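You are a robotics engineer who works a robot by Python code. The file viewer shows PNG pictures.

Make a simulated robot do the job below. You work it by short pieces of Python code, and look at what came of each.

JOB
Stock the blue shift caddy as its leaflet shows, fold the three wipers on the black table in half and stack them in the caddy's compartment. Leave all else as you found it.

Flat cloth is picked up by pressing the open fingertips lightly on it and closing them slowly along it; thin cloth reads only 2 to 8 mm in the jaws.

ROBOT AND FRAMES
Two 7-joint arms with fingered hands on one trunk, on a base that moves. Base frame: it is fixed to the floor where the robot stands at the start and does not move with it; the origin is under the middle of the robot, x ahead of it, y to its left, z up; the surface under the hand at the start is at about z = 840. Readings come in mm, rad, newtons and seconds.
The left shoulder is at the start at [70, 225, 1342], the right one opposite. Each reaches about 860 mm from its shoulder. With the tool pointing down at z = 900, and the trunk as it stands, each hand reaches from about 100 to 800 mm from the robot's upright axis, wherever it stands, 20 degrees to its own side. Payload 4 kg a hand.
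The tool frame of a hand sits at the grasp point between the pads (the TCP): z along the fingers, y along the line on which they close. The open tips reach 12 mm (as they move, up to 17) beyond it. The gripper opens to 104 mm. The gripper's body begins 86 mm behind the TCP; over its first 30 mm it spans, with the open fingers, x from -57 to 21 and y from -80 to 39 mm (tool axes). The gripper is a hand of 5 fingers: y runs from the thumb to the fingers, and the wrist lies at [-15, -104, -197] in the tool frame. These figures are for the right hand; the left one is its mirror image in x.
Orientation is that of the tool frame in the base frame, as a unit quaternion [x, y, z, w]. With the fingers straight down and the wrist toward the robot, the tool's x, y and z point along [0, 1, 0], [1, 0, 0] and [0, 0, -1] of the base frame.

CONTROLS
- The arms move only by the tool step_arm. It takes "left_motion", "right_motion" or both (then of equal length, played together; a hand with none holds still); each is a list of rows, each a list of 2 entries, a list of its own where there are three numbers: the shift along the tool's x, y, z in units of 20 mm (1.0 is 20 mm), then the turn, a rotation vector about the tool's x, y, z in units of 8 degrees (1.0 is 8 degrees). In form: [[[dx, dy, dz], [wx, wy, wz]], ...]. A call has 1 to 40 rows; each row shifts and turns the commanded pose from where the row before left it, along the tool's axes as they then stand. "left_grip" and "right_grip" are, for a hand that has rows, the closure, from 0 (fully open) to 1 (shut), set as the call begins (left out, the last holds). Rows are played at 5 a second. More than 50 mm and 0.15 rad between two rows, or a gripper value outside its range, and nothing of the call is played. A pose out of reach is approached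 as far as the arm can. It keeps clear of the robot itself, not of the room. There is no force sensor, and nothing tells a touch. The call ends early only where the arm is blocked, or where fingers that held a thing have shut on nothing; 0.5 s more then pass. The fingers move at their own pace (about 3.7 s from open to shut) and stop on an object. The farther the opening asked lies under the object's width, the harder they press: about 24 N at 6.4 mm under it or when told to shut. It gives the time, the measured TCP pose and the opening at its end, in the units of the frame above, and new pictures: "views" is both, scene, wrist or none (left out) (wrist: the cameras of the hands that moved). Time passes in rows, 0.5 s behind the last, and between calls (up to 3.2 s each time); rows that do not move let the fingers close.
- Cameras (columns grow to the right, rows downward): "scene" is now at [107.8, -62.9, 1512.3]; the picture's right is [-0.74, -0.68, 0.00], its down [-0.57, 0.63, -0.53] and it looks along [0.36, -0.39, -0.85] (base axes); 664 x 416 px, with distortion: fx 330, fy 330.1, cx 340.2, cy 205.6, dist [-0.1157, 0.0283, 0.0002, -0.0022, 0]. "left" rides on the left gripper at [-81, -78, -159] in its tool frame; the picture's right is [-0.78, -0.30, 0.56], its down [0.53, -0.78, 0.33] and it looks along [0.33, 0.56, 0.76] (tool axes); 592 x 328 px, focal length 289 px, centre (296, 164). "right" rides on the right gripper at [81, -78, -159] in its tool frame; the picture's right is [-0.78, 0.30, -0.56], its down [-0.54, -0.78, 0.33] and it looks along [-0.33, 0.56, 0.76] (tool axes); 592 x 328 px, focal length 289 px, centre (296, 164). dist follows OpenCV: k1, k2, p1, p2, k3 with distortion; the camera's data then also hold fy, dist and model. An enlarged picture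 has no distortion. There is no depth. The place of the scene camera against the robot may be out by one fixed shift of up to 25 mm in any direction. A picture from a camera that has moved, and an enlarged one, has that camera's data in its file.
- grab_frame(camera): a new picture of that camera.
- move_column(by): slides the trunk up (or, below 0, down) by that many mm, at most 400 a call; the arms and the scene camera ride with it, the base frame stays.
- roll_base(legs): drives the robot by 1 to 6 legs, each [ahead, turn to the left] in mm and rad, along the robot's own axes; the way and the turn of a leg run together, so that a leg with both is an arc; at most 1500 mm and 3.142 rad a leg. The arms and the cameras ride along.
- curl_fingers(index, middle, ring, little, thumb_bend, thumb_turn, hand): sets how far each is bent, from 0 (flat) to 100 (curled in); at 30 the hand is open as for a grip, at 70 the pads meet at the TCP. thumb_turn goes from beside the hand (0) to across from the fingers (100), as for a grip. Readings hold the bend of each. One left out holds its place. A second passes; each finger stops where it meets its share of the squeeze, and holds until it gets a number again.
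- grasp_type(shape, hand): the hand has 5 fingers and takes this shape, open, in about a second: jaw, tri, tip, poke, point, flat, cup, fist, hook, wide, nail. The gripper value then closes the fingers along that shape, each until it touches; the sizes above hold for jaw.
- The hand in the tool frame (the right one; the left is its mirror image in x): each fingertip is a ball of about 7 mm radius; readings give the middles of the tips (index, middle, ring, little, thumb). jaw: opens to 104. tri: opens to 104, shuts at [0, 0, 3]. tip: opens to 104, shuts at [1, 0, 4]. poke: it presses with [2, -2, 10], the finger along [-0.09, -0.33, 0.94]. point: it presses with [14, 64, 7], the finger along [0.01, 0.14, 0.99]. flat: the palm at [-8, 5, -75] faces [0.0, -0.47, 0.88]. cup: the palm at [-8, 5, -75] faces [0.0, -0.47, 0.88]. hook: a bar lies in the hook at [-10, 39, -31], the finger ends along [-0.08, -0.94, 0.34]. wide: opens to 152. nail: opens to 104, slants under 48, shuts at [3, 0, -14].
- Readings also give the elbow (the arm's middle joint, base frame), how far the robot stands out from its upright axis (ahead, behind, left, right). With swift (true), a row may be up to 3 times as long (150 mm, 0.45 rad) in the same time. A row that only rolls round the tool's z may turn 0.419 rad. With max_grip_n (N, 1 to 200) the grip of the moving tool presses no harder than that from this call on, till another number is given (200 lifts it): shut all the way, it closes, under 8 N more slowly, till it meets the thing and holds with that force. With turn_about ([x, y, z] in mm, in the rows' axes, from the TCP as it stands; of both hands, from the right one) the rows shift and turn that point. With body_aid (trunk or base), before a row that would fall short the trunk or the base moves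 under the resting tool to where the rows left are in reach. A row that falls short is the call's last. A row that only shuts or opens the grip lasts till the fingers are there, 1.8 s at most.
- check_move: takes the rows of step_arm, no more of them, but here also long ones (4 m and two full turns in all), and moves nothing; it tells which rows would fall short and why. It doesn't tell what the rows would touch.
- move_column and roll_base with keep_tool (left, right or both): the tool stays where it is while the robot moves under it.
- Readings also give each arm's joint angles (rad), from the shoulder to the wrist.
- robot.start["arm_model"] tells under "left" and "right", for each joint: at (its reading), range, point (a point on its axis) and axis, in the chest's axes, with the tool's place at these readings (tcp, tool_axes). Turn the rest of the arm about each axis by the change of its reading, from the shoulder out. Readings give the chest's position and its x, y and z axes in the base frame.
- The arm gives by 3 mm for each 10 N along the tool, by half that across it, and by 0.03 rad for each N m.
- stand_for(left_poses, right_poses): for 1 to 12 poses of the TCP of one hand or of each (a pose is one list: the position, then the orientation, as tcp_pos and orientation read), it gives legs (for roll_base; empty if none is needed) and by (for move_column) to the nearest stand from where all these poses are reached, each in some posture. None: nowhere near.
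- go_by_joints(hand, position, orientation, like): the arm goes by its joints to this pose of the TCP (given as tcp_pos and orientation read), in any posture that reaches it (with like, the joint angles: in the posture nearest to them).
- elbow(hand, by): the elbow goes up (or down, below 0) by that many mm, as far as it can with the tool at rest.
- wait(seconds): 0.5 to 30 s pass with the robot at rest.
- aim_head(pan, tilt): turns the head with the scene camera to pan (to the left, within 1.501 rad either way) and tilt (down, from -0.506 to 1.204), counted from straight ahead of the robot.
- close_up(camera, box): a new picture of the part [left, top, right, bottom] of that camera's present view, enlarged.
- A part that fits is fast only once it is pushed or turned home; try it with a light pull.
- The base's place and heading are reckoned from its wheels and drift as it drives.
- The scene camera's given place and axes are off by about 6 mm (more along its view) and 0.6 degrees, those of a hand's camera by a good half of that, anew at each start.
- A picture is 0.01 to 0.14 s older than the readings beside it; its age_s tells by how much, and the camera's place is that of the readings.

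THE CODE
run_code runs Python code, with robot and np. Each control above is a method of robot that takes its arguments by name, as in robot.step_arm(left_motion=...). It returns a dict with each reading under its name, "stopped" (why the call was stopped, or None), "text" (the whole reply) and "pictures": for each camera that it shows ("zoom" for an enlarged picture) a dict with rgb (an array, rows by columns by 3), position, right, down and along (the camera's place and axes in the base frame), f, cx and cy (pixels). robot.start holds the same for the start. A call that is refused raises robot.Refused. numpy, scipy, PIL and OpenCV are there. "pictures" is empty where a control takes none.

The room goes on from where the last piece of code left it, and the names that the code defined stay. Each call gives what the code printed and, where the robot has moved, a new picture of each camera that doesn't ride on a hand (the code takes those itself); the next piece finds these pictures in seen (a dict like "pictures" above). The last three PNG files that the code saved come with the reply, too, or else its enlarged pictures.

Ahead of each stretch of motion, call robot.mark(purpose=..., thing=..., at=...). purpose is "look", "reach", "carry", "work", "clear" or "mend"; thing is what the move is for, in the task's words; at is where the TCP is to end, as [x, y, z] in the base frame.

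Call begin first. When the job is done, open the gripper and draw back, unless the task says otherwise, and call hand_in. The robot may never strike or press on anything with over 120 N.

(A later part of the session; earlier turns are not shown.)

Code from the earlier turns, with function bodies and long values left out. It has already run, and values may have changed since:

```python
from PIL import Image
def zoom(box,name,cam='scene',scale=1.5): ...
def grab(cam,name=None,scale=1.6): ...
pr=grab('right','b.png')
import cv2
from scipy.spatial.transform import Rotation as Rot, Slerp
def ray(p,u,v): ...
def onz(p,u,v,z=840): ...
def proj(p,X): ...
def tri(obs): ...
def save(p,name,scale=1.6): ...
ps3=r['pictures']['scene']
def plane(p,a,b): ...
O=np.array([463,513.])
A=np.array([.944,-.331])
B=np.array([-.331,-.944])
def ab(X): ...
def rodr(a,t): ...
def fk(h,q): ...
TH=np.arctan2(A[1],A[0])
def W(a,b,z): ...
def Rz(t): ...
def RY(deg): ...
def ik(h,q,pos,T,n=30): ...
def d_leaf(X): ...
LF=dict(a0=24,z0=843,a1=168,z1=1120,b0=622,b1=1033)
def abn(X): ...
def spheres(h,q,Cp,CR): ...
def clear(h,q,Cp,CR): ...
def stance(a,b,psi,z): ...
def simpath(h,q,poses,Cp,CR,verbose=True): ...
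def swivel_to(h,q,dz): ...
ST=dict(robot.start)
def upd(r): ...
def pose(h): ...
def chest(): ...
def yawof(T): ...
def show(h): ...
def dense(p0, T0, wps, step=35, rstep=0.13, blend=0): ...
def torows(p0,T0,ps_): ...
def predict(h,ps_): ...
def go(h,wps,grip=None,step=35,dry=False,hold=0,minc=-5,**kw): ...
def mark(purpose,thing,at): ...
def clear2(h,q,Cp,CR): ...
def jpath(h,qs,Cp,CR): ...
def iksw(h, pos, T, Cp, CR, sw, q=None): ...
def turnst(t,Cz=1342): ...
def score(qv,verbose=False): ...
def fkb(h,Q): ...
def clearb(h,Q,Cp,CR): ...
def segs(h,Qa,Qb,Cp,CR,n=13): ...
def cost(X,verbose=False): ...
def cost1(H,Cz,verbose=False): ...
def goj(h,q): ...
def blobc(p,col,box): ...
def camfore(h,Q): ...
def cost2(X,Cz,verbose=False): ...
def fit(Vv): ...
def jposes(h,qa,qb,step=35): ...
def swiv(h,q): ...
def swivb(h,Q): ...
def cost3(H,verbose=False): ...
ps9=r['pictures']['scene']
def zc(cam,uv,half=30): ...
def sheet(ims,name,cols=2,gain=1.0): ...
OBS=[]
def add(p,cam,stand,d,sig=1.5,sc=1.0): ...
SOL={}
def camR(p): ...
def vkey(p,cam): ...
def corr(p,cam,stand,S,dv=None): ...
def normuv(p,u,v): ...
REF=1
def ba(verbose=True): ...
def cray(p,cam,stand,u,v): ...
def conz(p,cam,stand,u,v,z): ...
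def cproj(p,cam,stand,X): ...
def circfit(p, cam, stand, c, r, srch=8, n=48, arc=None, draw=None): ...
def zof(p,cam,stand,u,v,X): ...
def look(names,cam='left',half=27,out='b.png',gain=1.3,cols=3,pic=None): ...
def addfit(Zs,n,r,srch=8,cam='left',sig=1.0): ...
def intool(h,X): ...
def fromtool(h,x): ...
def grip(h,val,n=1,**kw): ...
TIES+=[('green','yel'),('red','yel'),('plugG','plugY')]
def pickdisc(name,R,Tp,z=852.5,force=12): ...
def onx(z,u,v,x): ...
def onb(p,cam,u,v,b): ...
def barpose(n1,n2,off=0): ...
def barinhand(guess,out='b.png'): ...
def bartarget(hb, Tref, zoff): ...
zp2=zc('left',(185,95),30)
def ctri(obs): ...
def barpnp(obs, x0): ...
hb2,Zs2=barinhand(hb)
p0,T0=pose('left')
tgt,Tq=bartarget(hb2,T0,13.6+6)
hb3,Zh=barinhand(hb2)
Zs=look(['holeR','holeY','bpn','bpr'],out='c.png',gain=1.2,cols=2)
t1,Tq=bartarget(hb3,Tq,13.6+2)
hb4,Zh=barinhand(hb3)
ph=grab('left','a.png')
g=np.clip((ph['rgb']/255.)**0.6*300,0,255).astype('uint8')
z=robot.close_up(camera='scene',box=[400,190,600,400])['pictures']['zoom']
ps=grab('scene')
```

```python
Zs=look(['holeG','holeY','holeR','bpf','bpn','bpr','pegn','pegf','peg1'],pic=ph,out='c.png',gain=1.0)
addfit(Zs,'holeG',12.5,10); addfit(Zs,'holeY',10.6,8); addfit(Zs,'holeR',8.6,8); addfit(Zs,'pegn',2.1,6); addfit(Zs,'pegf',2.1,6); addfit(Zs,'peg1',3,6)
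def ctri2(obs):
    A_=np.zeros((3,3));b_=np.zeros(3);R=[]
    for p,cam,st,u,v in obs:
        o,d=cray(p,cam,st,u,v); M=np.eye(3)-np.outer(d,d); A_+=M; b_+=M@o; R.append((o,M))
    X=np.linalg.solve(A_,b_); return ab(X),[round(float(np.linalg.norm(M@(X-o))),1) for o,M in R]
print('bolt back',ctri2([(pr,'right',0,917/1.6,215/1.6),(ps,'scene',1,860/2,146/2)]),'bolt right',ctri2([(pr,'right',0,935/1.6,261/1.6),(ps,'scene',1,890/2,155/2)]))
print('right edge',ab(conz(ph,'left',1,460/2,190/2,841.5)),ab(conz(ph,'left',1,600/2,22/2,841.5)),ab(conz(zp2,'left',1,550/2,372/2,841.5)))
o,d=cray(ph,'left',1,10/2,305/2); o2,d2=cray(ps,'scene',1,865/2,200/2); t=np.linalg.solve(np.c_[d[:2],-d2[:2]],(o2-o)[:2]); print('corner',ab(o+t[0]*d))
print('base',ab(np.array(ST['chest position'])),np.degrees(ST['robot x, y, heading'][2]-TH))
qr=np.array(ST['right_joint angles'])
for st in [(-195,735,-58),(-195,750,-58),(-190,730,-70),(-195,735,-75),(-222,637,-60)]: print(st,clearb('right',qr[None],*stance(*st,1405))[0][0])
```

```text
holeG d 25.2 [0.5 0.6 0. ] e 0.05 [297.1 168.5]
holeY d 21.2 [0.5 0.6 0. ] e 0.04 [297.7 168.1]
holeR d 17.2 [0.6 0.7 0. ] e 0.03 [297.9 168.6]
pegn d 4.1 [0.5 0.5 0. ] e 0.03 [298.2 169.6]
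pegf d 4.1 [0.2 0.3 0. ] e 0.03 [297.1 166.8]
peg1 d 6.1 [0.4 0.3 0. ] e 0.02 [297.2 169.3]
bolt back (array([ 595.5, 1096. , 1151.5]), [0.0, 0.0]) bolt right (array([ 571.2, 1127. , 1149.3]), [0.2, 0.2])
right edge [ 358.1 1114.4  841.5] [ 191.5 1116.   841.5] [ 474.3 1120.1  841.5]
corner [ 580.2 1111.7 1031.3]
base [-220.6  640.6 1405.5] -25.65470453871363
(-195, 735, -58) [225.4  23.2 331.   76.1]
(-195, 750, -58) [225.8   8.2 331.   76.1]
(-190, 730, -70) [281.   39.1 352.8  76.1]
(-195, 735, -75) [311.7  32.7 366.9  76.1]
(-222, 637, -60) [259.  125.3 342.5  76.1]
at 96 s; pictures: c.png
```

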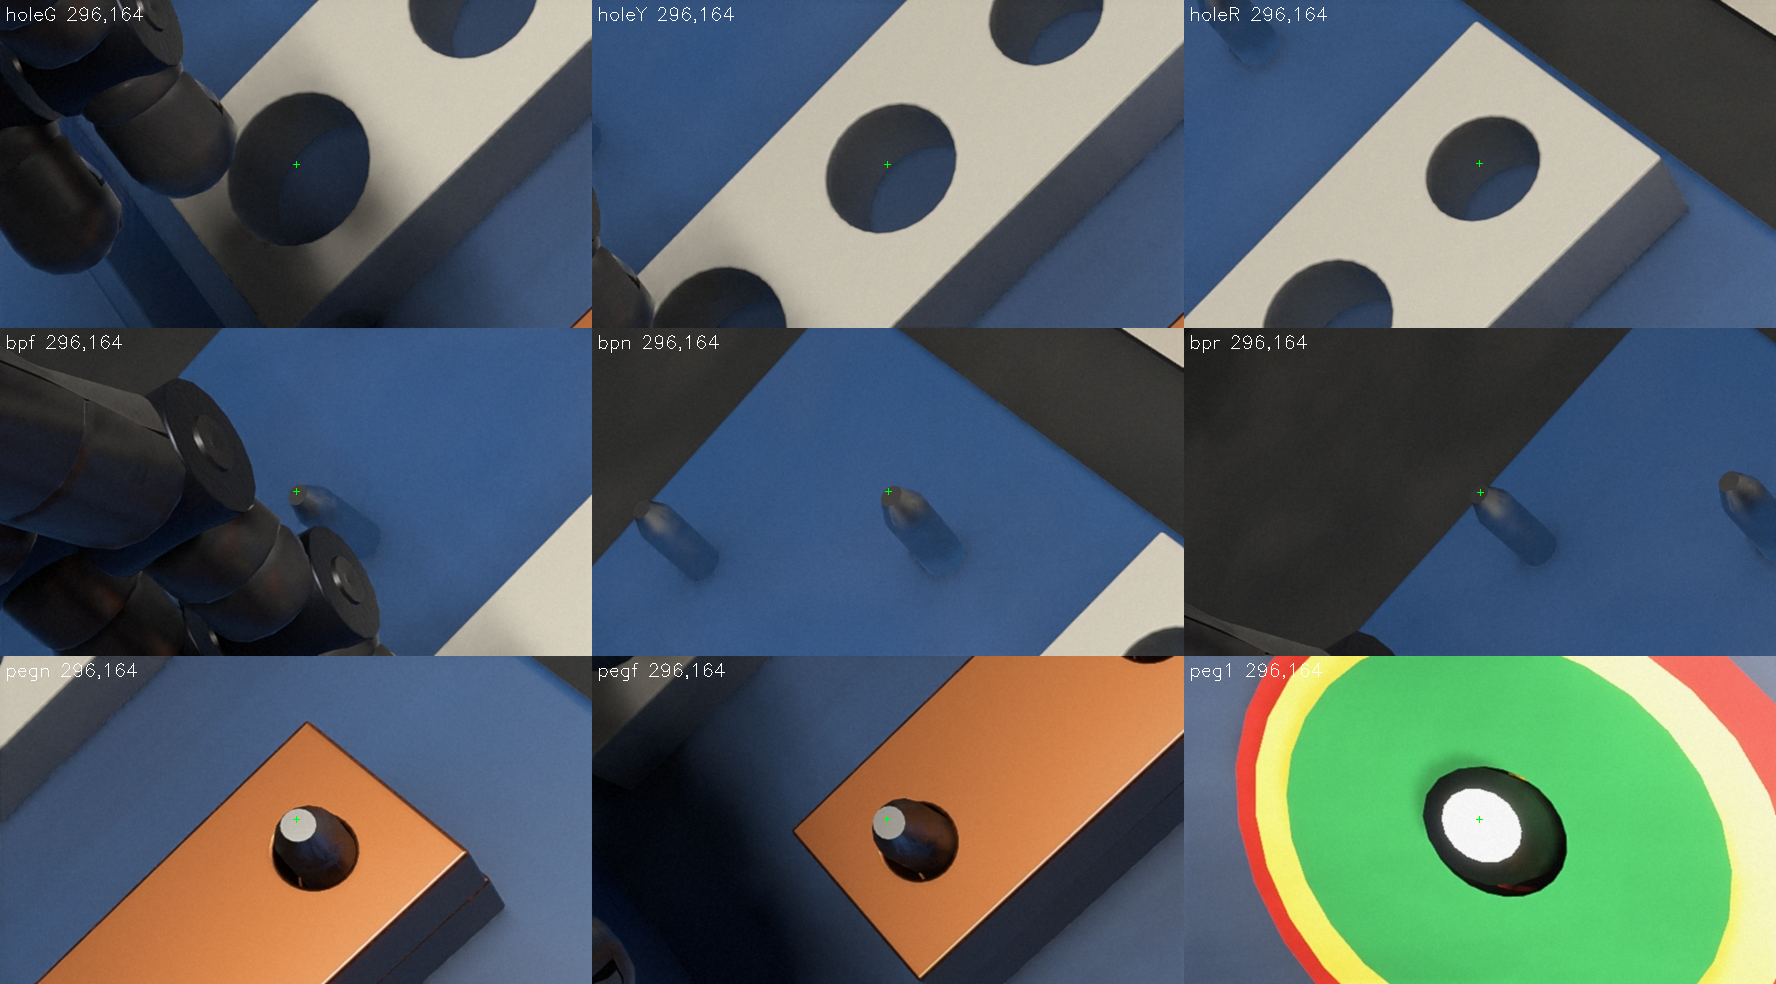

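```python
add(Zs['bpf'],'left',1,dict(bpf=(298,167.5))); add(Zs['bpn'],'left',1,dict(bpn=(298.5,168.5)),2); add(Zs['bpr'],'left',1,dict(bpr=(296,168)),2)
ba(False); print({n:ab(SOL['P'][n]) for n in ('holeG','holeY','holeR','bpf','bpn','bpr','plugG','plugY','bush3')})
WALLA,WALLB=597,1127
def simbase(legs,keep=('left',),verbose=True):
    Cp,CR=chest(); x,y=Cp[:2]; th=ST['robot x, y, heading'][2]; qs={h:np.array(ST[h+'_joint angles']) for h in ('left','right')}; ps_={h:pose(h) for h in qs}; mn={h:np.full(4,999.) for h in qs}
    for d,t in legs:
        n=int(max(abs(d)/20,abs(t)/0.06))+1
        for i in range(n):
            x+=d/n*np.cos(th+t/n/2); y+=d/n*np.sin(th+t/n/2); th+=t/n; C=np.array([x,y,Cp[2]]); R=Rz(th)
            for h in qs:
                if h in keep:
                    qs[h],e=ik(h,qs[h],R.T@(ps_[h][0]-C),R.T@ps_[h][1])
                    if e>3: print('err',h,e)
                mn[h]=np.minimum(mn[h],clearb(h,qs[h][None],C,R)[0][0])
        if verbose: print('stand',ab(C),'%.1f'%np.degrees(th-TH),{h:(np.round(qs[h],2).tolist(),swiv(h,qs[h]),mn[h].round().tolist()) for h in qs})
    return qs,C,R
def RT(yaw,roll=0,lean=0): return RY(yaw)@Rot.from_euler('x',-lean,degrees=True).as_matrix()@Rot.from_euler('y',-roll,degrees=True).as_matrix()
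print(np.round(RT(0,20).T@W(1,0,0)-RT(0,20).T@W(0,0,0),2), ab(W(0,0,0)+RT(0,20)@[15,-104,-197]))
qs,C,R=simbase([[0,-0.95],[90,0.3]])
simpath('left',qs['left'],[('mid',W(400,950,950),RT(-60,10)),('yplug',W(417,1082,882),RT(-25,18)),('up',W(410,1050,940),RT(-30,18)),('mid',W(350,900,940),RT(-80,18)),('holeY',W(287,851,910),RT(-100,18)),('mid',W(400,950,950),RT(-60,18)),('gplug',W(482,1074,882),RT(-25,18)),('mid',W(400,950,950),RT(-60,18)),('holeG',W(325,851,910),RT(-100,18)),('bush3',W(371,1027,865),RT(-70)),('bpr',W(291,959,890),RT(-100)),('mid',W(380,750,930),RT(-90)),('bush1',W(464,564,865),RT(-40)),('mid',W(380,750,930),RT(-90)),('bpn',W(259,914,890),RT(-110))],C,R)
```

```text
rms 0.28250560540604586 0.46643470029864614 [('left', 1, 'cML', np.float64(2.2)), ('left', 1, 'cBL', np.float64(1.6)), ('scene', 0, 'cMR', np.float64(1.1)), ('scene', 0, 'bush2', np.float64(1.1)), ('right', 0, 'cBR', np.float64(1.0))]
cam {'left': array([-3.8,  0.8,  0.1, -3.9, -1. , -2.6]), 'right': array([-1.3, -1. ,  0.1, -3.3, -3.7, -4.3]), 'scene': array([ 6.9,  6.5,  3. , -2.3,  0.1,  0.8])} sd left [1.2 0.9 1.6 1.5 1.3 1.4] stand {1: array([0., 0., 0.]), 0: array([-1.1, -0.7,  8.2])}
{'holeG': array([326.3, 850.5, 867.1]), 'holeY': array([287.5, 850.4, 867.1]), 'holeR': array([254.5, 850.3, 867.1]), 'bpf': array([324.5, 913.6, 870.8]), 'bpn': array([260.5, 913.8, 870.8]), 'bpr': array([292.3, 957.8, 870.7]), 'plugG': array([ 483.5, 1074.6,  892.3]), 'plugY': array([ 418.4, 1082.4,  892.3]), 'bush3': array([ 372.3, 1026.7,  879. ])}
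[0. 1. 0.] [-104.   -81.5  180. ]
err left 112.27292601586028
stand [-220.6  640.6 1405.5] -80.1 {'left': ([1.55, 1.85, -2.51, 1.69, 2.86, -0.31, -1.86], 135, [80.0, 164.0, 65.0, 225.0]), 'right': ([-0.59, 0.22, 0.02, 2.27, 2.12, -1.03, 0.03], 23, [130.0, 97.0, 283.0, 76.0])}
stand [-192.1  725.6 1405.5] -62.9 {'left': ([1.48, 1.62, -2.45, 1.79, 2.74, -0.25, -1.8], 134, [80.0, 164.0, 65.0, 225.0]), 'right': ([-0.59, 0.22, 0.02, 2.27, 2.12, -1.03, 0.03], 23, [130.0, 41.0, 283.0, 76.0])}
mid err 20 end ((114, 'cam'), (117, 'fing'), array([ 370.,  660., 1397.])) path (82, 'cam') (117, 'fing') [1.64, 1.21, -2.57, 1.65, 2.86, 0.18, -0.86]
yplug err 129 end ((87, 'cam'), (-43, 'fing'), array([ 329.,  837., 1349.])) path (87, 'cam') (-43, 'fing') [1.42, 0.64, -2.57, 1.28, 2.86, 0.5, -0.13]
up err 141 end ((92, 'cam'), (-24, 'fing'), array([ 357.,  782., 1403.])) path (83, 'cam') (-42, 'fing') [1.63, 0.83, -2.57, 1.57, 2.86, 0.53, -0.3]
mid err 0 end ((112, 'cam'), (141, 'fore'), array([ 348.,  579., 1348.])) path (101, 'cam') (1, 'fing') [0.64, 1.41, -1.46, 1.61, 2.53, -0.28, -0.99]
holeY err 0 end ((81, 'cam'), (168, 'fore'), array([ 344.,  574., 1338.])) path (81, 'cam') (143, 'fore') [0.48, 1.39, -1.41, 1.63, 2.61, -0.41, -1.39]
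mid err 0 end ((137, 'cam'), (120, 'fing'), array([ 363.,  625., 1367.])) path (85, 'cam') (120, 'fing') [1.29, 1.31, -2.16, 1.57, 2.18, -0.02, -0.23]
gplug err 87 end ((161, 'fore'), (-31, 'fing'), array([ 328.,  833., 1337.])) path (140, 'cam') (-31, 'fing') [1.38, 0.64, -2.57, 1.03, 2.86, 0.27, 0.07]
mid err 0 end ((137, 'cam'), (120, 'fing'), array([ 363.,  625., 1368.])) path (137, 'cam') (2, 'fing') [1.3, 1.31, -2.16, 1.57, 2.2, -0.01, -0.24]
holeG err 0 end ((119, 'cam'), (130, 'fore'), array([ 343.,  576., 1331.])) path (119, 'cam') (126, 'palm') [0.44, 1.37, -1.32, 1.5, 2.61, -0.54, -1.4]
bush3 err 0 end ((88, 'cam'), (47, 'fing'), array([ 347.,  790., 1342.])) path (88, 'cam') (47, 'fing') [1.38, 0.78, -2.57, 1.37, 2.76, 0.32, -0.67]
bpr err 0 end ((44, 'cam'), (108, 'fing'), array([ 366.,  707., 1355.])) path (44, 'cam') (53, 'fing') [1.36, 1.05, -2.44, 1.67, 2.23, 0.15, -0.83]
mid err 0 end ((98, 'cam'), (152, 'fore'), array([ 272.,  458., 1342.])) path (48, 'cam') (128, 'fing') [-1.15, 1.2, 0.39, 1.7, 2.13, -0.38, -1.27]
bush1 err 0 end ((166, 'fore'), (61, 'fing'), array([ 193.,  416., 1288.])) path (99, 'cam') (61, 'fing') [-1.06, 0.87, 0.39, 1.31, 2.24, -0.21, -1.08]
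mid err 0 end ((98, 'cam'), (152, 'fore'), array([ 268.,  455., 1337.])) path (98, 'cam') (68, 'fing') [-1.13, 1.18, 0.39, 1.7, 2.09, -0.4, -1.23]
bpn err 0 end ((33, 'cam'), (147, 'fing'), array([ 303.,  557., 1250.])) path (33, 'cam') (147, 'fing') [-0.07, 1.12, -0.63, 1.76, 1.32, -0.47, -0.63]
at 96 s; pictures: none, as the robot has not moved
```

```python
print(swiv('left',ST['left_joint angles']))
for legs in ([[0,-0.72],[92,0]],[[0,-0.72],[92,0],[0,0.25]],[[-50,-0.35],[130,-0.2]],[[-40,-0.5],[122,0]],[[-60,-0.45],[140,0]]):
    print(legs); qs,C,R=simbase(legs)
```

```text
58
[[0, -0.72], [92, 0]]
stand [-220.6  640.6 1405.5] -66.9 {'left': ([-0.28, 1.46, -0.51, 1.66, 2.26, -0.34, -1.28], 121, [80.0, 168.0, 81.0, 225.0]), 'right': ([-0.59, 0.22, 0.02, 2.27, 2.12, -1.03, 0.03], 23, [129.0, 97.0, 283.0, 76.0])}
err left 15.480121811405507
err left 61.16651273530916
err left 16.971537989226267
stand [-184.5  725.2 1405.5] -66.9 {'left': ([1.39, 1.71, -2.41, 1.82, 2.86, -0.24, -1.94], 137, [80.0, 167.0, 73.0, 225.0]), 'right': ([-0.59, 0.22, 0.02, 2.27, 2.12, -1.03, 0.03], 23, [129.0, 43.0, 283.0, 76.0])}
[[0, -0.72], [92, 0], [0, 0.25]]
stand [-220.6  640.6 1405.5] -66.9 {'left': ([-0.28, 1.46, -0.51, 1.66, 2.26, -0.34, -1.28], 121, [80.0, 168.0, 81.0, 225.0]), 'right': ([-0.59, 0.22, 0.02, 2.27, 2.12, -1.03, 0.03], 23, [129.0, 97.0, 283.0, 76.0])}
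err left 15.480121811405507
err left 61.16651273530916
err left 16.971537989226267
stand [-184.5  725.2 1405.5] -66.9 {'left': ([1.39, 1.71, -2.41, 1.82, 2.86, -0.24, -1.94], 137, [80.0, 167.0, 73.0, 225.0]), 'right': ([-0.59, 0.22, 0.02, 2.27, 2.12, -1.03, 0.03], 23, [129.0, 43.0, 283.0, 76.0])}
stand [-184.5  725.2 1405.5] -52.6 {'left': ([1.39, 1.36, -2.3, 1.76, 2.49, -0.24, -1.49], 129, [80.0, 167.0, 73.0, 225.0]), 'right': ([-0.59, 0.22, 0.02, 2.27, 2.12, -1.03, 0.03], 23, [129.0, 22.0, 283.0, 76.0])}
[[-50, -0.35], [130, -0.2]]
stand [-261.   611.5 1405.5] -45.7 {'left': ([0.6, 0.8, -0.8, 1.24, 1.55, -0.94, -1.02], 70, [77.0, 168.0, 81.0, 225.0]), 'right': ([-0.59, 0.22, 0.02, 2.27, 2.12, -1.03, 0.03], 23, [136.0, 107.0, 287.0, 76.0])}
stand [-180.1  713.1 1405.5] -57.2 {'left': ([-0.15, 1.43, -0.63, 1.8, 1.96, -0.36, -1.1], 117, [77.0, 168.0, 81.0, 225.0]), 'right': ([-0.59, 0.22, 0.02, 2.27, 2.12, -1.03, 0.03], 23, [136.0, 41.0, 287.0, 76.0])}
[[-40, -0.5], [122, 0]]
stand [-251.   615.1 1405.5] -54.3 {'left': ([0.37, 1.03, -0.71, 1.41, 1.65, -0.8, -0.98], 82, [78.0, 168.0, 81.0, 225.0]), 'right': ([-0.59, 0.22, 0.02, 2.27, 2.12, -1.03, 0.03], 23, [133.0, 104.0, 285.0, 76.0])}
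stand [-179.8  714.2 1405.5] -54.3 {'left': ([-0.04, 1.35, -0.67, 1.78, 1.81, -0.45, -0.99], 109, [78.0, 168.0, 81.0, 225.0]), 'right': ([-0.59, 0.22, 0.02, 2.27, 2.12, -1.03, 0.03], 23, [133.0, 35.0, 285.0, 76.0])}
[[-60, -0.45], [140, 0]]
stand [-267.2  603.5 1405.5] -51.4 {'left': ([0.5, 0.91, -0.74, 1.28, 1.61, -0.89, -1.02], 75, [77.0, 168.0, 81.0, 225.0]), 'right': ([-0.59, 0.22, 0.02, 2.27, 2.12, -1.03, 0.03], 23, [135.0, 107.0, 286.0, 76.0])}
stand [-179.9  713.  1405.5] -51.4 {'left': ([0.07, 1.28, -0.7, 1.76, 1.7, -0.55, -0.93], 101, [77.0, 168.0, 81.0, 225.0]), 'right': ([-0.59, 0.22, 0.02, 2.27, 2.12, -1.03, 0.03], 23, [135.0, 32.0, 286.0, 76.0])}
at 96 s; pictures: none, as the robot has not moved
```

```python
legs=[[-64,-0.53],[143,0]]
qs,C,R=simbase(legs)
mark('reach','the plugs right of the caddy',pose('left')[0])
r=upd(robot.roll_base(legs=legs,keep_tool='left')); print(ST['robot x, y, heading'],ab(np.array(ST['chest position'])),np.degrees(ST['robot x, y, heading'][2]-TH)); show('left'); print(swiv('left',ST['left_joint angles']))
STAND=2; SOL['stand'][2]=np.zeros(3)
ps=grab('scene'); Image.fromarray(np.clip((ps['rgb']/255.)**0.7*300,0,255).astype('uint8')).resize((1328,830)).save('a.png')
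ph=grab('left')
Zs=look(['holeG','holeY','holeR','bpf','bpn','bpr','pegn','pegf','peg1'],pic=ph,out='c.png',gain=1.0)
```

```text
stand [-268.5  599.2 1405.5] -56.0 {'left': ([0.4, 1.02, -0.69, 1.33, 1.68, -0.83, -1.02], 81, [77.0, 168.0, 81.0, 225.0]), 'right': ([-0.59, 0.22, 0.02, 2.27, 2.12, -1.03, 0.03], 23, [136.0, 106.0, 286.0, 76.0])}
stand [-188.6  717.8 1405.5] -56.0 {'left': ([-0.13, 1.4, -0.61, 1.76, 1.95, -0.42, -1.11], 114, [77.0, 168.0, 81.0, 225.0]), 'right': ([-0.59, 0.22, 0.02, 2.27, 2.12, -1.03, 0.03], 23, [136.0, 34.0, 286.0, 76.0])}
[53.1, -103.2, -1.315] [-188.9  718.  1405. ] -56.021467680647255
left abz [335.1 796.5 939.6] yaw -104.6 tilt 0.4 w 33.1 q [-0.17, 1.41, -0.59, 1.77, 1.98, -0.4, -1.14] ((79, 'cam'), (170, 'fore'), array([ 309.,  474., 1339.])) chest z 1405.0
115
at 105 s; pictures: scene, a.png, c.png
```

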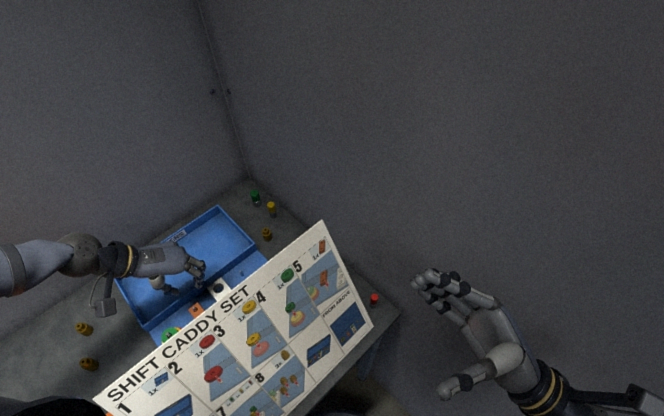

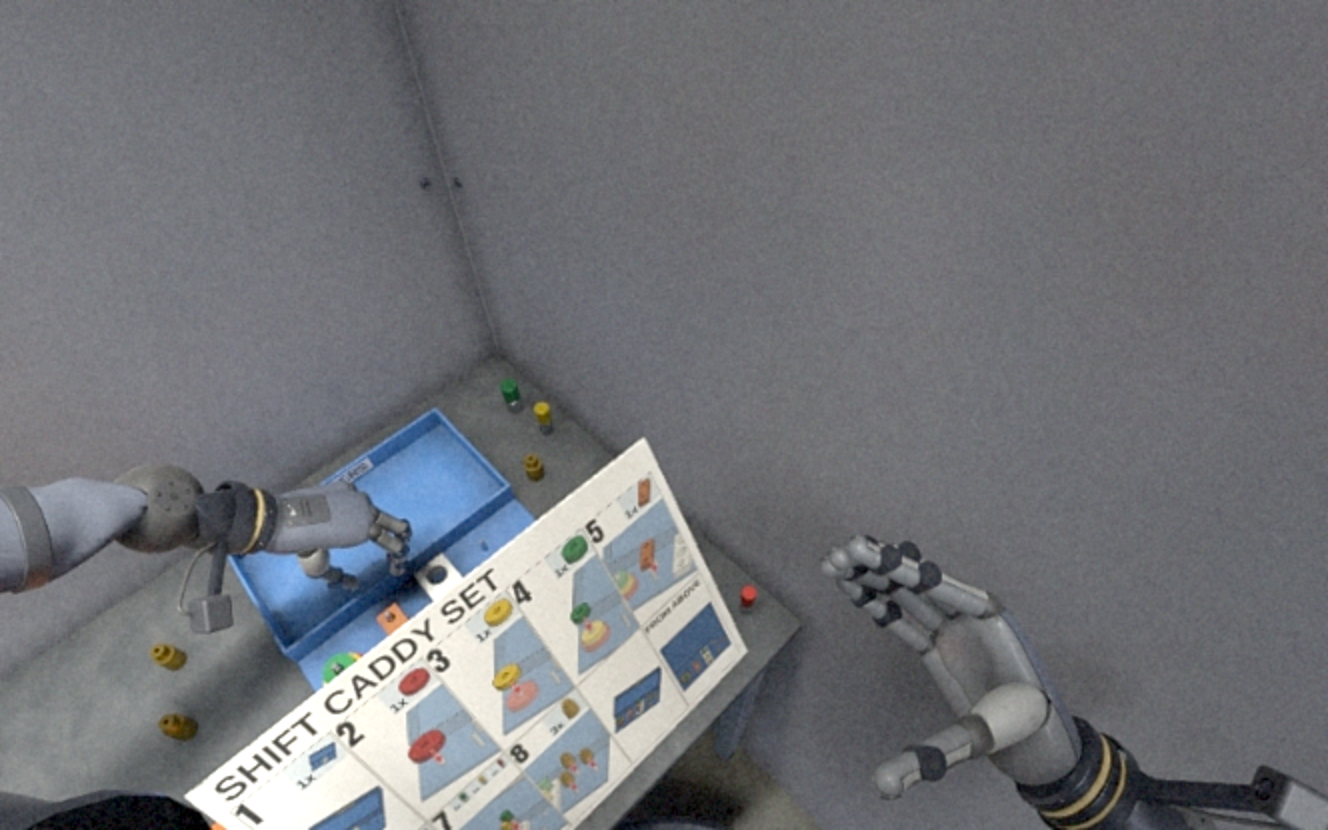

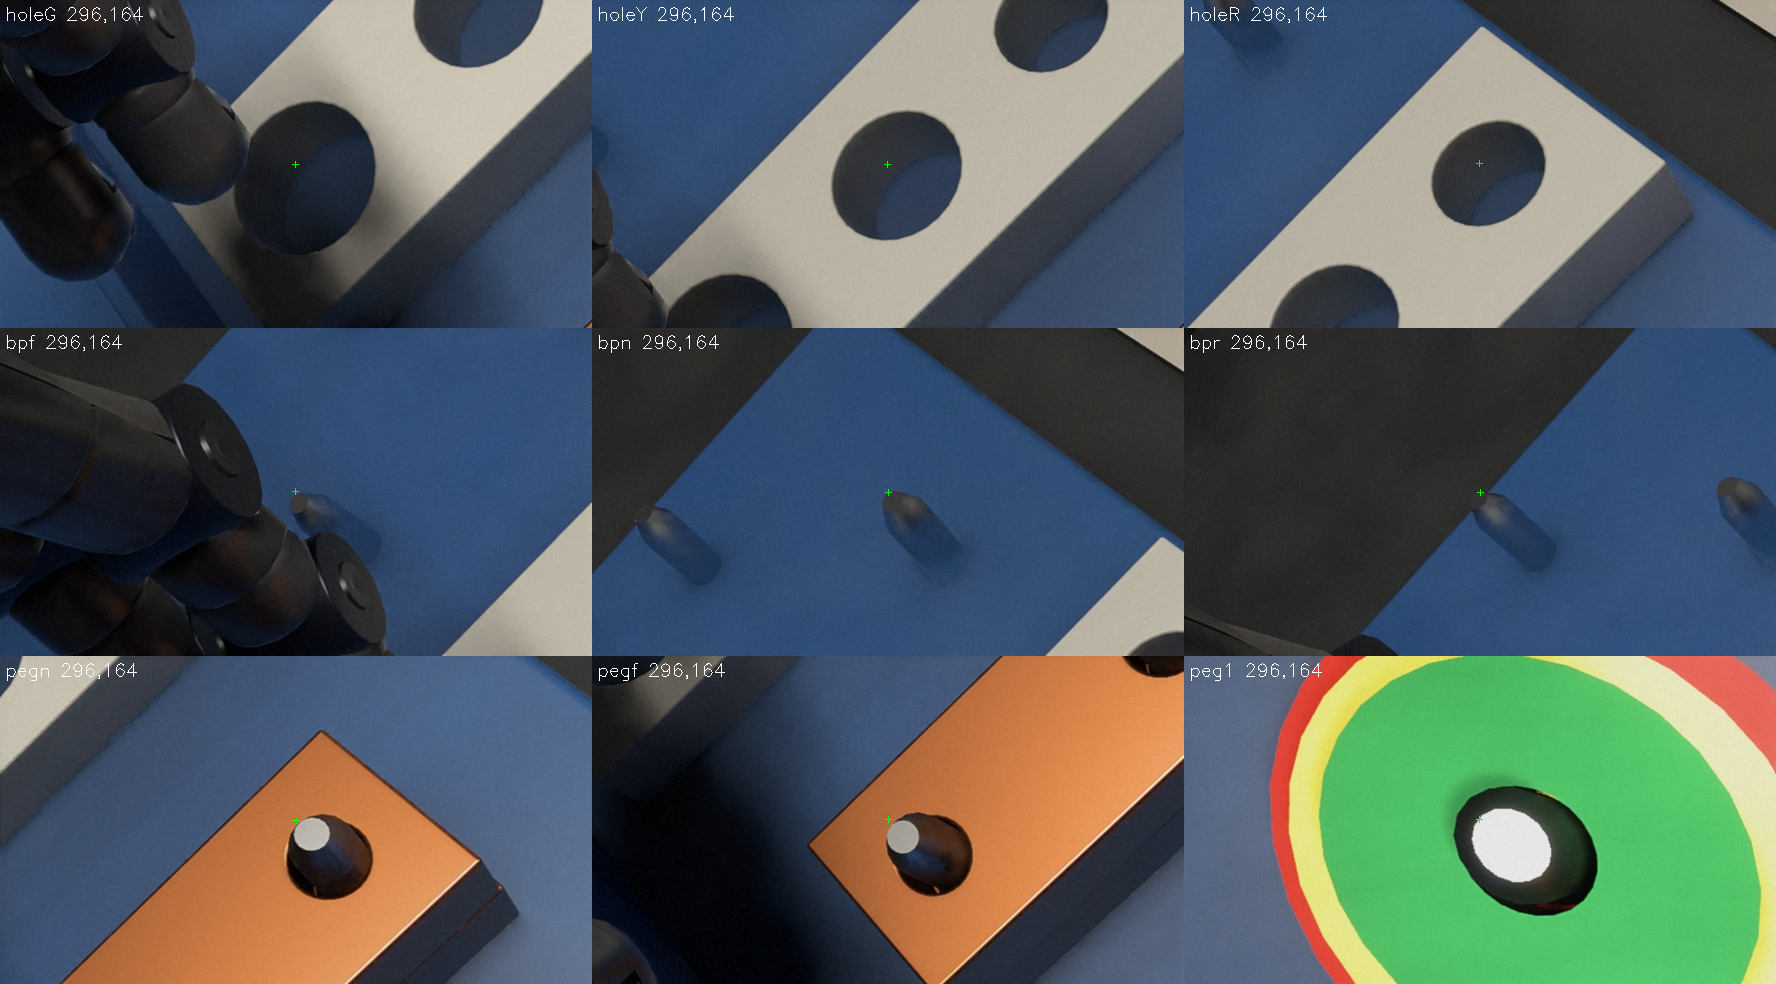

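```python
def addfit2(Zs,n,r,uv,cam='left',sig=1.0):
    c0=conz(Zs[n],cam,STAND,uv[0],uv[1],SOL['P'][n][2]); c,r2,e=circfit(Zs[n],cam,STAND,c0,r,5); uv=cproj(Zs[n],cam,STAND,c)[0]
    print(n,'d %.1f'%(2*r2),c-SOL['P'][n],'e %.2f'%e,uv)
    if e<0.2 and abs(r2-r)<0.6: OBS.append((Zs[n],cam,STAND,n,uv[0],uv[1],sig))
for n,r_,uv in [('holeG',12.6,(305,178)),('holeY',10.6,(305,175)),('holeR',8.6,(304,173)),('pegn',2.05,(311,178)),('pegf',2.05,(310,180)),('peg1',3,(327,189))]: addfit2(Zs,n,r_,uv)
add(Zs['bpf'],'left',2,dict(bpf=(299,175.5)))
def reref(new):
    global REF,O,A,B,TH
    t=SOL['stand'][new]; Q=Rz(t[2]/1000)[:2,:2]
    O=Q.T@(O-t[:2]); A=Q.T@A; B=Q.T@B; TH=np.arctan2(A[1],A[0])
    for n in SOL['P']: SOL['P'][n]=np.r_[Q.T@(SOL['P'][n][:2]-t[:2]),SOL['P'][n][2]]
    REF=new
Zp=[zc('scene',uv,36) for uv in [(365,305),(262,215),(90,345),(335,335)]]
sheet([z['rgb'] for z in Zp],'a.png',gain=1.8)
ba(False); reref(2); ba(False); print({n:ab(SOL['P'][n]) for n in ('holeG','holeY','holeR','peg1')})
```

```text
holeG d 25.3 [1.4 2.5 0. ] e 0.04 [303.2 177.8]
holeY d 21.3 [1.2 2.2 0. ] e 0.01 [303.5 175.2]
holeR d 17.3 [1.1 1.9 0. ] e 0.04 [303.6 173.6]
pegn d 4.2 [0.9 2.5 0. ] e 0.03 [311.9 178.5]
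pegf d 4.2 [1.  2.7 0. ] e 0.03 [311.1 181.1]
peg1 d 6.1 [0.5 2.9 0. ] e 0.02 [327.2 189. ]
rms 0.27792104391314515 0.4617677420961395 [('left', 1, 'cML', np.float64(2.2)), ('left', 1, 'cBL', np.float64(1.5)), ('scene', 0, 'cMR', np.float64(1.1)), ('scene', 0, 'bush2', np.float64(1.1)), ('right', 0, 'cBR', np.float64(1.1))]
cam {'left': array([-3.6,  0.9,  0.3, -3.8, -1.1, -2.6]), 'right': array([-1.3, -1. ,  0.1, -3.3, -3.6, -4.4]), 'scene': array([ 6.6,  6.6,  3. , -2.4,  0.5,  0.7])} sd left [1.2 0.9 1.6 1.5 1.3 1.4] stand {1: array([0., 0., 0.]), 0: array([-1.1, -0.7,  8.2]), 2: array([ 1.1,  0.3, -6.3])}
rms 0.27742696721714644 0.46160995929580534 [('left', 1, 'cML', np.float64(2.2)), ('left', 1, 'cBL', np.float64(1.5)), ('scene', 0, 'cMR', np.float64(1.1)), ('scene', 0, 'bush2', np.float64(1.1)), ('right', 0, 'cBR', np.float64(1.1))]
cam {'left': array([-3.6,  0.9,  0.3, -3.8, -1.1, -2.5]), 'right': array([-1.3, -0.9,  0.1, -3.3, -3.6, -4.5]), 'scene': array([ 6.6,  6.6,  3. , -2.4,  0.5,  0.7])} sd left [1.2 0.9 1.6 1.5 1.3 1.4] stand {2: array([0., 0., 0.]), 0: array([-2.1, -0.9, 14.2]), 1: array([-1.1, -0.2,  6.2])}
{'holeG': array([326.3, 850.6, 866.8]), 'holeY': array([287.4, 850.5, 866.8]), 'holeR': array([254.5, 850.4, 866.8]), 'peg1': array([292.5, 713.8, 904.9])}
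at 105 s; pictures: a.png
```

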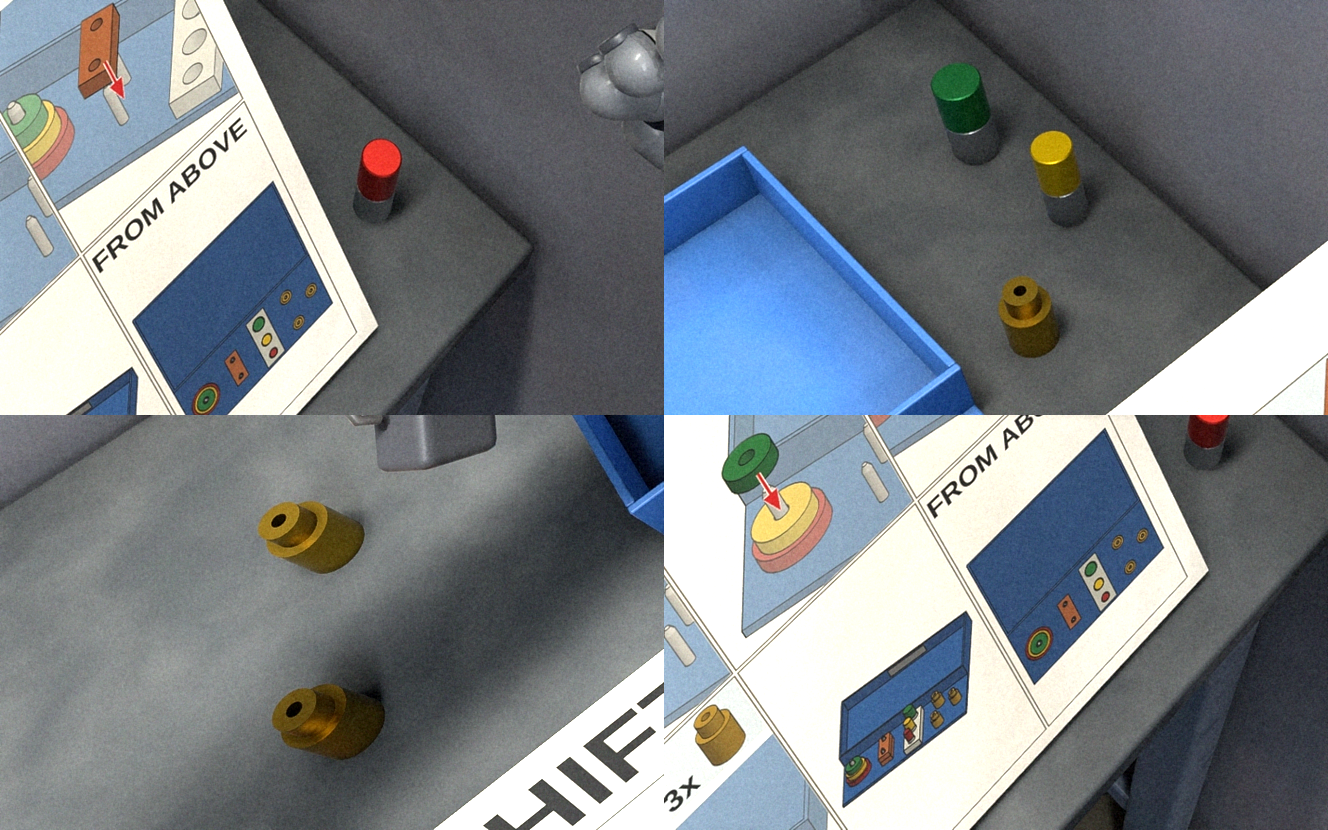

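```python
add(Zp[1],'scene',2,dict(plugG=(294,79),plugY=(387,146),bush3=(356,290))); add(Zp[2],'scene',2,dict(bush1=(278.5,106),bush2=(294,294))); add(Zp[0],'scene',2,dict(plugR=(381,156)))
add(ps,'scene',2,dict(lfTR=(645/2,438/2),lfTL=(186/2,796/2)),0.6); add(ps9,'scene',1,dict(lfTR=(499,222.5),lfTL=(262.5,274)),0.7); add(ps3,'scene',0,dict(lfTR=(856/1.6,168/1.6),lfTL=(459/1.6,227/1.6)),0.6)
TIES+=[('plugR','plugY'),('lfTR','lfTL')]
ba(False); print({n:(ab(SOL['P'][n]),SOL['sd'][n]) for n in ('plugR','plugY','plugG','bush3','lfTR','lfTL')})
print('leaf BR',ab(conz(Zp[0],'scene',2,377,327,845)),'table corner',ab(conz(Zp[0],'scene',2,531,246,841)),'plug foot',ab(conz(Zp[0],'scene',2,372,204,841)))
for n,p,r_ in [('plugR',Zp[0],8),('plugY',Zp[1],10),('plugG',Zp[1],12)]:
    c,r2,e=circfit(p,'scene',2,SOL['P'][n],r_,4); print(n,2*r2,e)
```

```text
rms 0.30561697628035484 0.4965543440552401 [('left', 1, 'cML', np.float64(2.2)), ('left', 1, 'cBL', np.float64(1.5)), ('scene', 2, 'plugG', np.float64(1.4)), ('scene', 1, 'lfTR', np.float64(1.4)), ('scene', 0, 'cMR', np.float64(1.2))]
cam {'left': array([-3.5,  0.9,  0.4, -3.9, -1.3, -2.3]), 'right': array([-1.4, -0.9, -0.1, -3.2, -3.4, -4.6]), 'scene': array([ 4.8,  6.2,  2.7, -2.1,  2. ,  1.3])} sd left [1.2 0.9 1.6 1.5 1.3 1.4] stand {2: array([0., 0., 0.]), 0: array([-2.2, -0.8, 14. ]), 1: array([-1.2, -0.2,  6.2])}
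{'plugR': (array([  50.7, 1084. ,  891.6]), array([1.1, 1.3, 2.2])), 'plugY': (array([ 418.6, 1083.4,  891.6]), array([0.8, 1.1, 2.2])), 'plugG': (array([ 484. , 1076.1,  891.6]), array([0.9, 1.2, 2.2])), 'bush3': (array([ 372.2, 1027.1,  878.5]), array([0.7, 0.9, 2.1])), 'lfTR': (array([ 167.6, 1050.5, 1102.5]), array([1.9, 3.1, 4.3])), 'lfTL': (array([ 169.9,  627. , 1102.5]), array([2.8, 1.1, 4.3]))}
leaf BR [  13.4 1047.4  845. ] table corner [  -9.3 1118.2  841. ] plug foot [  48.9 1085.2  841. ]
plugR 15.39852091772306 0.17194978599800237
plugY 20.05705176540063 0.12003025480220231
plugG 24.10576053844915 0.1512647172378676
at 105 s; pictures: none, as the robot has not moved
```

```python
LF.update(a0=13,z0=845,a1=169,z1=1104,b0=626,b1=1050); WALLB=1125
def handmodel(w):
    t=w/2+7.5; d=t-24
    S=[(-8.6,t,4,7),(-10,32+.8*d,-12,7),(-11,35+.65*d,-24,7),(-12,38+.5*d,-36,8),(-13,30+.25*d,-54,8),(-14,22,-72,10),
       (9,t,4,7),(8,37+.8*d,-10,7),(7,50+.5*d,-33,8),(5,40+.25*d,-51,8),(3,29,-68,10),
       (24,11,-33,8),(22,19,-52,8),(21,26,-72,10),(25,-11,-45,7),(38,6,-46,7.5),(38,12,-61,7.5),(38,19,-77,10),(37,-12,-55,7),
       (0,-t,3,7),(-2,-33+-.7*d,-22,8),(-3,-38-.3*d,-58,17)]
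    for u in np.linspace(0.15,1,5):
        S+=[(-11+6*u,22-70*u,-74-50*u,13),(37+7*min(1,2*u),17-62*u,-79-47*u,13),(15,26-72*u,-72-50*u,14)]
    S+=[(15,-60,-139,40),(15,-78,-163,40),(15,-104,-197,48),(-85,-86,-170,22),(-55,-82,-168,9),(-30,-78,-165,9)]
    return np.array(S,float)
def overlay(z,cam,h='left',w=33,name='a.png',gain=1.8,sc=2):
    im=cv2.resize(np.clip(z['rgb']*gain,0,255).astype('uint8'),None,fx=sc,fy=sc,interpolation=cv2.INTER_CUBIC); M=handmodel(w); pos,R=corr(z,cam,STAND,SOL)
    for m in M:
        X=fromtool(h,m[:3]); u,v=cproj(z,cam,STAND,X)[0]; cv2.circle(im,(int(u*sc),int(v*sc)),int(sc*m[3]*z['f']/((X-pos)@R[:,2])),(0,255,0),1)
    Image.fromarray(im).save(name)
zh=zc('scene',(135,272),52); overlay(zh,'scene')
Image.fromarray(cv2.resize(np.clip(zh['rgb']*1.8,0,255).astype('uint8'),None,fx=2,fy=2,interpolation=cv2.INTER_CUBIC)).save('b.png')
```

```text
at 105 s; pictures: a.png, b.png
```

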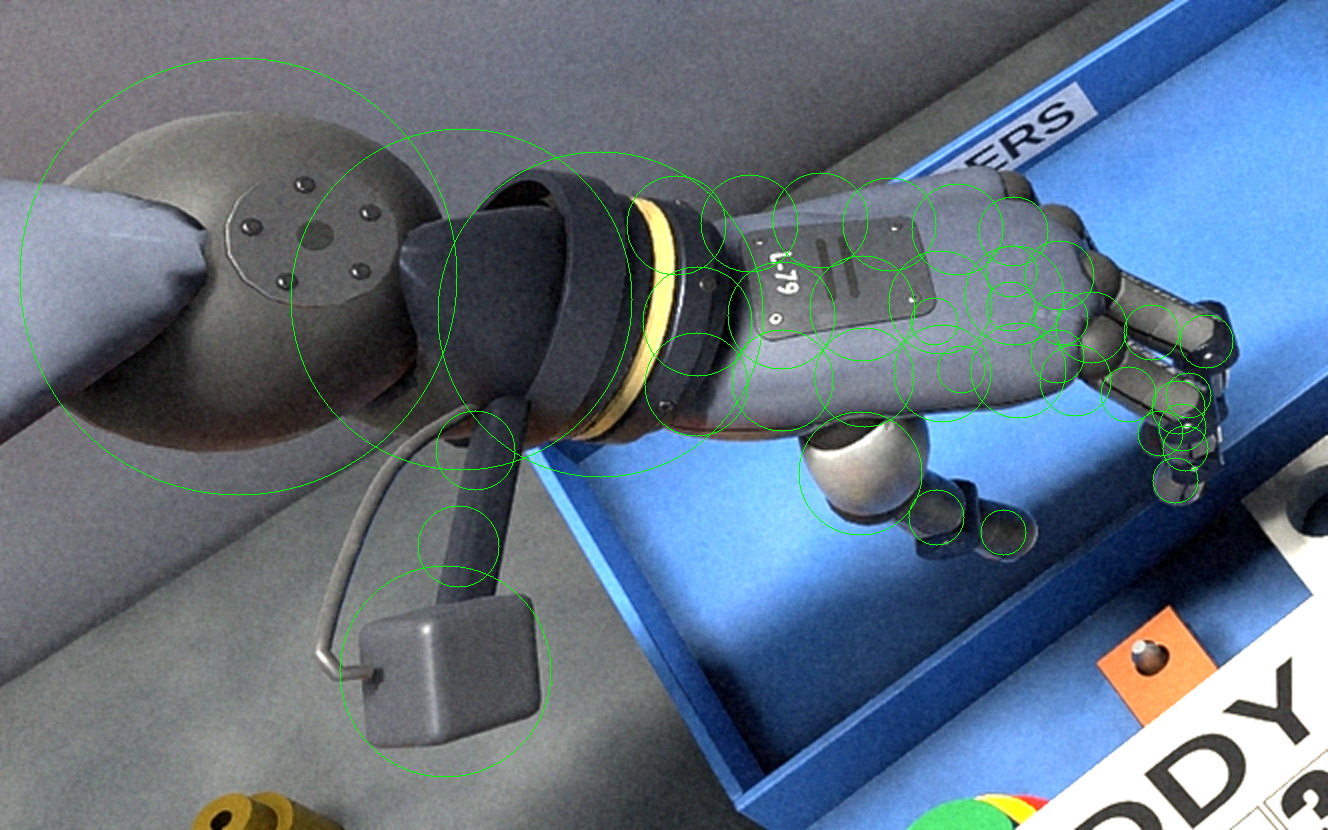

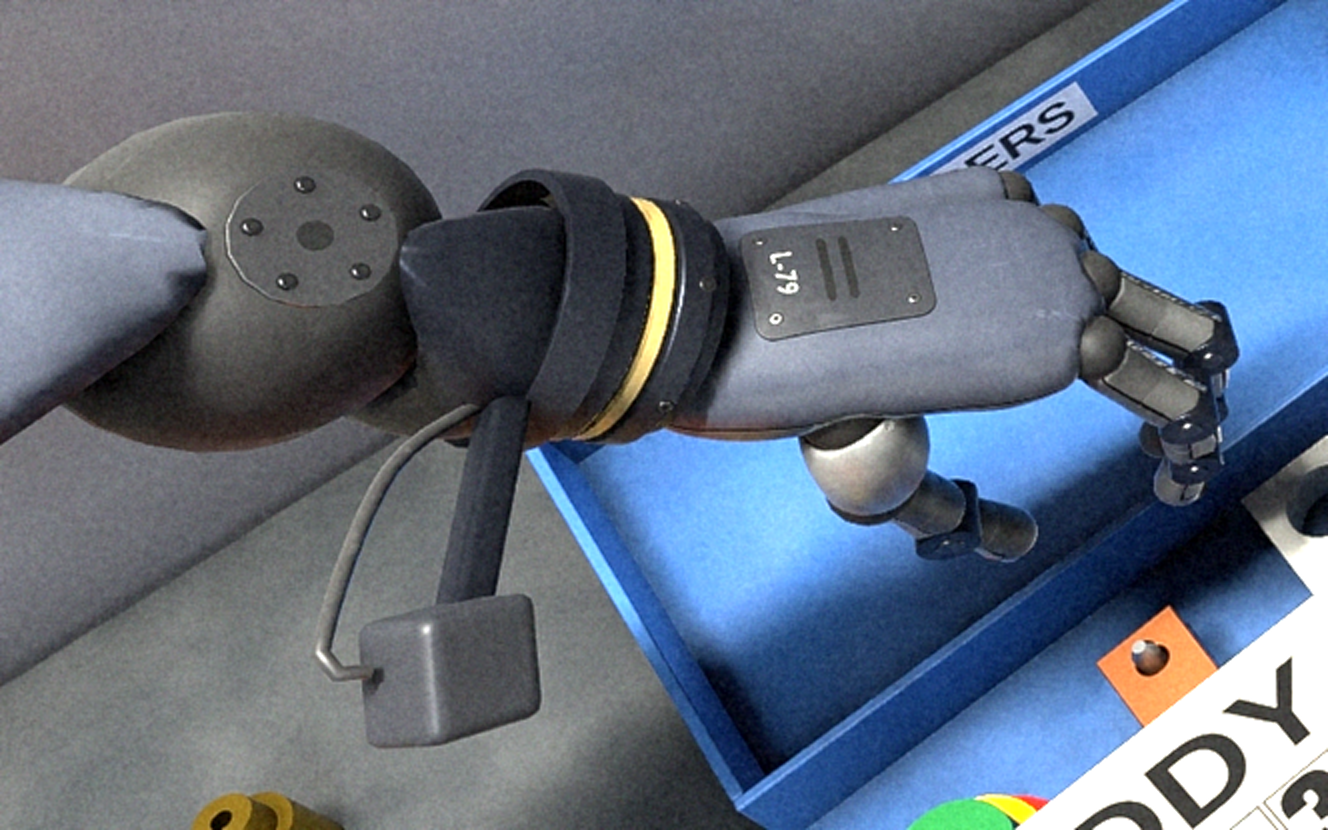

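```python
def handmodel(w):
    t=w/2+7.5; d=t-24
    S=[(-8.6,t,4,7),(-10,33+.8*d,-12,7),(-11,36+.65*d,-24,7),(-12,39+.5*d,-36,8),(-13,34+.25*d,-55,8),(-13,29,-74,10),
       (9,t,4,7),(8,37+.8*d,-10,7),(7,50+.5*d,-33,8),(6,41+.25*d,-54,8),(5,31,-76,10),
       (26,13,-36,8),(25,20,-57,8),(25,28,-79,10),(25,-11,-45,7),(42,8,-48,7.5),(44,14,-66,7.5),(46,21,-83,10),(39,-12,-55,7),
       (0,-t,3,8),(-2,-33+-.7*d,-22,9),(-3,-38-.3*d,-58,17)]
    for u in np.linspace(0.15,1,5):
        S+=[(-11+6*u,24-72*u,-76-48*u,13),(45-4*u,18-63*u,-83-43*u,13),(15,28-74*u,-76-46*u,14)]
    S+=[(15,-55,-133,34),(15,-75,-159,34),(15,-104,-197,44),(-85,-86,-170,23),(-80,-102,-178,6),(-55,-82,-168,9),(-30,-78,-165,9)]
    return np.array(S,float)
def d_gus(Y):
    out=[]
    for b0 in (712,966):
        u=np.array([135-197,1060-843.]); t=np.clip(((Y[:,[0,2]]-[197,843])@u)/(u@u),0,1); d=Y[:,[0,2]]-([197,843]+t[:,None]*u); n=np.array([u[1],-u[0]])/np.linalg.norm(u)
        behind=(Y[:,0]>LF['a0']+(Y[:,2]-LF['z0'])*0.602)&(d@n<0)
        out.append(np.hypot(np.where(behind,0,np.linalg.norm(d,axis=1)),Y[:,1]-b0))
    return np.min(out,0)
def hclear(p,T,w,extra=(),full=False):
    M=handmodel(w); Y=abn(p+M[:,:3]@T.T); r=M[:,3]
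    dl=np.minimum(d_leaf(Y)-1.5,d_gus(Y))-r; dw=np.minimum(WALLA-Y[:,0],WALLB-Y[:,1])-r; de=np.full(len(M),999.)
    for a_,b_,R_,zt in extra: de=np.minimum(de,np.hypot(np.maximum(0,np.hypot(Y[:,0]-a_,Y[:,1]-b_)-R_),np.maximum(0,Y[:,2]-zt))-r)
    if full: return [(round(d.min(),1),M[d.argmin(),:3].round().tolist()) for d in (dl,dw,de)]
    return min(dl.min(),dw.min(),de.min())
pr_=SOL['P']['plugR']; res=[]
for yaw in range(-70,1,5):
    for roll in range(-20,31,5):
        for lean in (0,5,10,15):
            T=RT(yaw,roll,lean); res.append((hclear(np.r_[pr_[:2],885],T,28),yaw,roll,lean))
res.sort(reverse=True)
for L in (0,5,10,15):
    for r_ in [x for x in res if x[3]==L][:3]: print(r_,hclear(np.r_[pr_[:2],885],RT(*r_[1:]),28,full=True))
ex=[(372,1027,12,879),(484,1076,12,892)]
for yaw,roll in [(-40,0),(-35,10),(-30,15),(-25,18),(-40,10)]:
    print(yaw,roll,'Y',hclear(np.r_[SOL['P']['plugY'][:2],884],RT(yaw,roll),32,ex,True),'G',hclear(np.r_[SOL['P']['plugG'][:2],884],RT(yaw,roll),36,[(372,1027,12,879),(418.6,1083.4,10,892)],True))
```

```text
(np.float64(-2.9538308869348384), -40, -5, 0) [(np.float64(-1.0), [39.0, -12.0, -55.0]), (np.float64(-3.0), [-85.0, -86.0, -170.0]), (np.float64(999.0), [-9.0, 22.0, 4.0])]
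(np.float64(-4.388106587508219), -45, -5, 0) [(np.float64(-3.3), [39.0, -12.0, -55.0]), (np.float64(-4.4), [-12.0, 38.0, -36.0]), (np.float64(999.0), [-9.0, 22.0, 4.0])]
(np.float64(-4.8292708526435035), -55, 0, 0) [(np.float64(-3.4), [39.0, -12.0, -55.0]), (np.float64(-4.8), [-12.0, 38.0, -36.0]), (np.float64(999.0), [-9.0, 22.0, 4.0])]
(np.float64(-0.8054094342476219), -40, -5, 5) [(np.float64(1.0), [44.0, 14.0, -66.0]), (np.float64(-0.8), [-12.0, 38.0, -36.0]), (np.float64(999.0), [-9.0, 22.0, 4.0])]
(np.float64(-2.1400223201251265), -45, -5, 5) [(np.float64(-1.1), [39.0, -12.0, -55.0]), (np.float64(-2.1), [-12.0, 38.0, -36.0]), (np.float64(999.0), [-9.0, 22.0, 4.0])]
(np.float64(-3.0900316438169284), -60, 0, 5) [(np.float64(-2.8), [39.0, -12.0, -55.0]), (np.float64(-3.1), [7.0, 49.0, -33.0]), (np.float64(999.0), [-9.0, 22.0, 4.0])]
(np.float64(-0.6798848863496065), -45, -5, 10) [(np.float64(-0.7), [44.0, 14.0, -66.0]), (np.float64(0.3), [-12.0, 38.0, -36.0]), (np.float64(999.0), [-9.0, 22.0, 4.0])]
(np.float64(-1.315537812948853), -40, -10, 10) [(np.float64(-1.3), [42.0, 8.0, -48.0]), (np.float64(-1.0), [-12.0, 38.0, -36.0]), (np.float64(999.0), [-9.0, 22.0, 4.0])]
(np.float64(-1.972623966983182), -50, -5, 10) [(np.float64(-2.0), [39.0, -12.0, -55.0]), (np.float64(-0.6), [-12.0, 38.0, -36.0]), (np.float64(999.0), [-9.0, 22.0, 4.0])]
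(np.float64(-0.180330107586542), -55, -10, 15) [(np.float64(1.4), [42.0, 8.0, -48.0]), (np.float64(-0.2), [-12.0, 38.0, -36.0]), (np.float64(999.0), [-9.0, 22.0, 4.0])]
(np.float64(-0.9700817191335602), -50, -10, 15) [(np.float64(-1.0), [42.0, 8.0, -48.0]), (np.float64(0.0), [-12.0, 38.0, -36.0]), (np.float64(999.0), [-9.0, 22.0, 4.0])]
(np.float64(-1.1072781042168982), -60, -10, 15) [(np.float64(-1.1), [39.0, -12.0, -55.0]), (np.float64(-0.2), [-12.0, 38.0, -36.0]), (np.float64(999.0), [-9.0, 22.0, 4.0])]
-40 0 Y [(np.float64(120.5), [-85.0, -86.0, -170.0]), (np.float64(-0.5), [-12.0, 39.0, -36.0]), (np.float64(21.7), [8.0, 37.0, -10.0])] G [(np.float64(179.5), [-85.0, -86.0, -170.0]), (np.float64(6.2), [-12.0, 40.0, -36.0]), (np.float64(30.6), [-2.0, -34.0, -22.0])]
-35 10 Y [(np.float64(130.9), [-85.0, -86.0, -170.0]), (np.float64(6.8), [-12.0, 39.0, -36.0]), (np.float64(17.3), [8.0, 37.0, -10.0])] G [(np.float64(193.3), [-85.0, -86.0, -170.0]), (np.float64(13.6), [-12.0, 40.0, -36.0]), (np.float64(31.2), [0.0, -26.0, 3.0])]
-30 15 Y [(np.float64(136.8), [-85.0, -86.0, -170.0]), (np.float64(12.3), [-12.0, 39.0, -36.0]), (np.float64(14.1), [8.0, 37.0, -10.0])] G [(np.float64(200.1), [-85.0, -86.0, -170.0]), (np.float64(19.1), [-12.0, 40.0, -36.0]), (np.float64(29.1), [0.0, -26.0, 3.0])]
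-25 18 Y [(np.float64(139.9), [-85.0, -86.0, -170.0]), (np.float64(15.6), [-10.0, 33.0, -12.0]), (np.float64(11.7), [8.0, 37.0, -10.0])] G [(np.float64(203.4), [-85.0, -86.0, -170.0]), (np.float64(22.2), [-10.0, 34.0, -12.0]), (np.float64(27.3), [0.0, -26.0, 3.0])]
-40 10 Y [(np.float64(130.3), [-85.0, -86.0, -170.0]), (np.float64(4.4), [-12.0, 39.0, -36.0]), (np.float64(20.1), [8.0, 37.0, -10.0])] G [(np.float64(193.4), [-85.0, -86.0, -170.0]), (np.float64(11.1), [-12.0, 40.0, -36.0]), (np.float64(33.2), [0.0, -26.0, 3.0])]
at 105 s; pictures: none, as the robot has not moved
```

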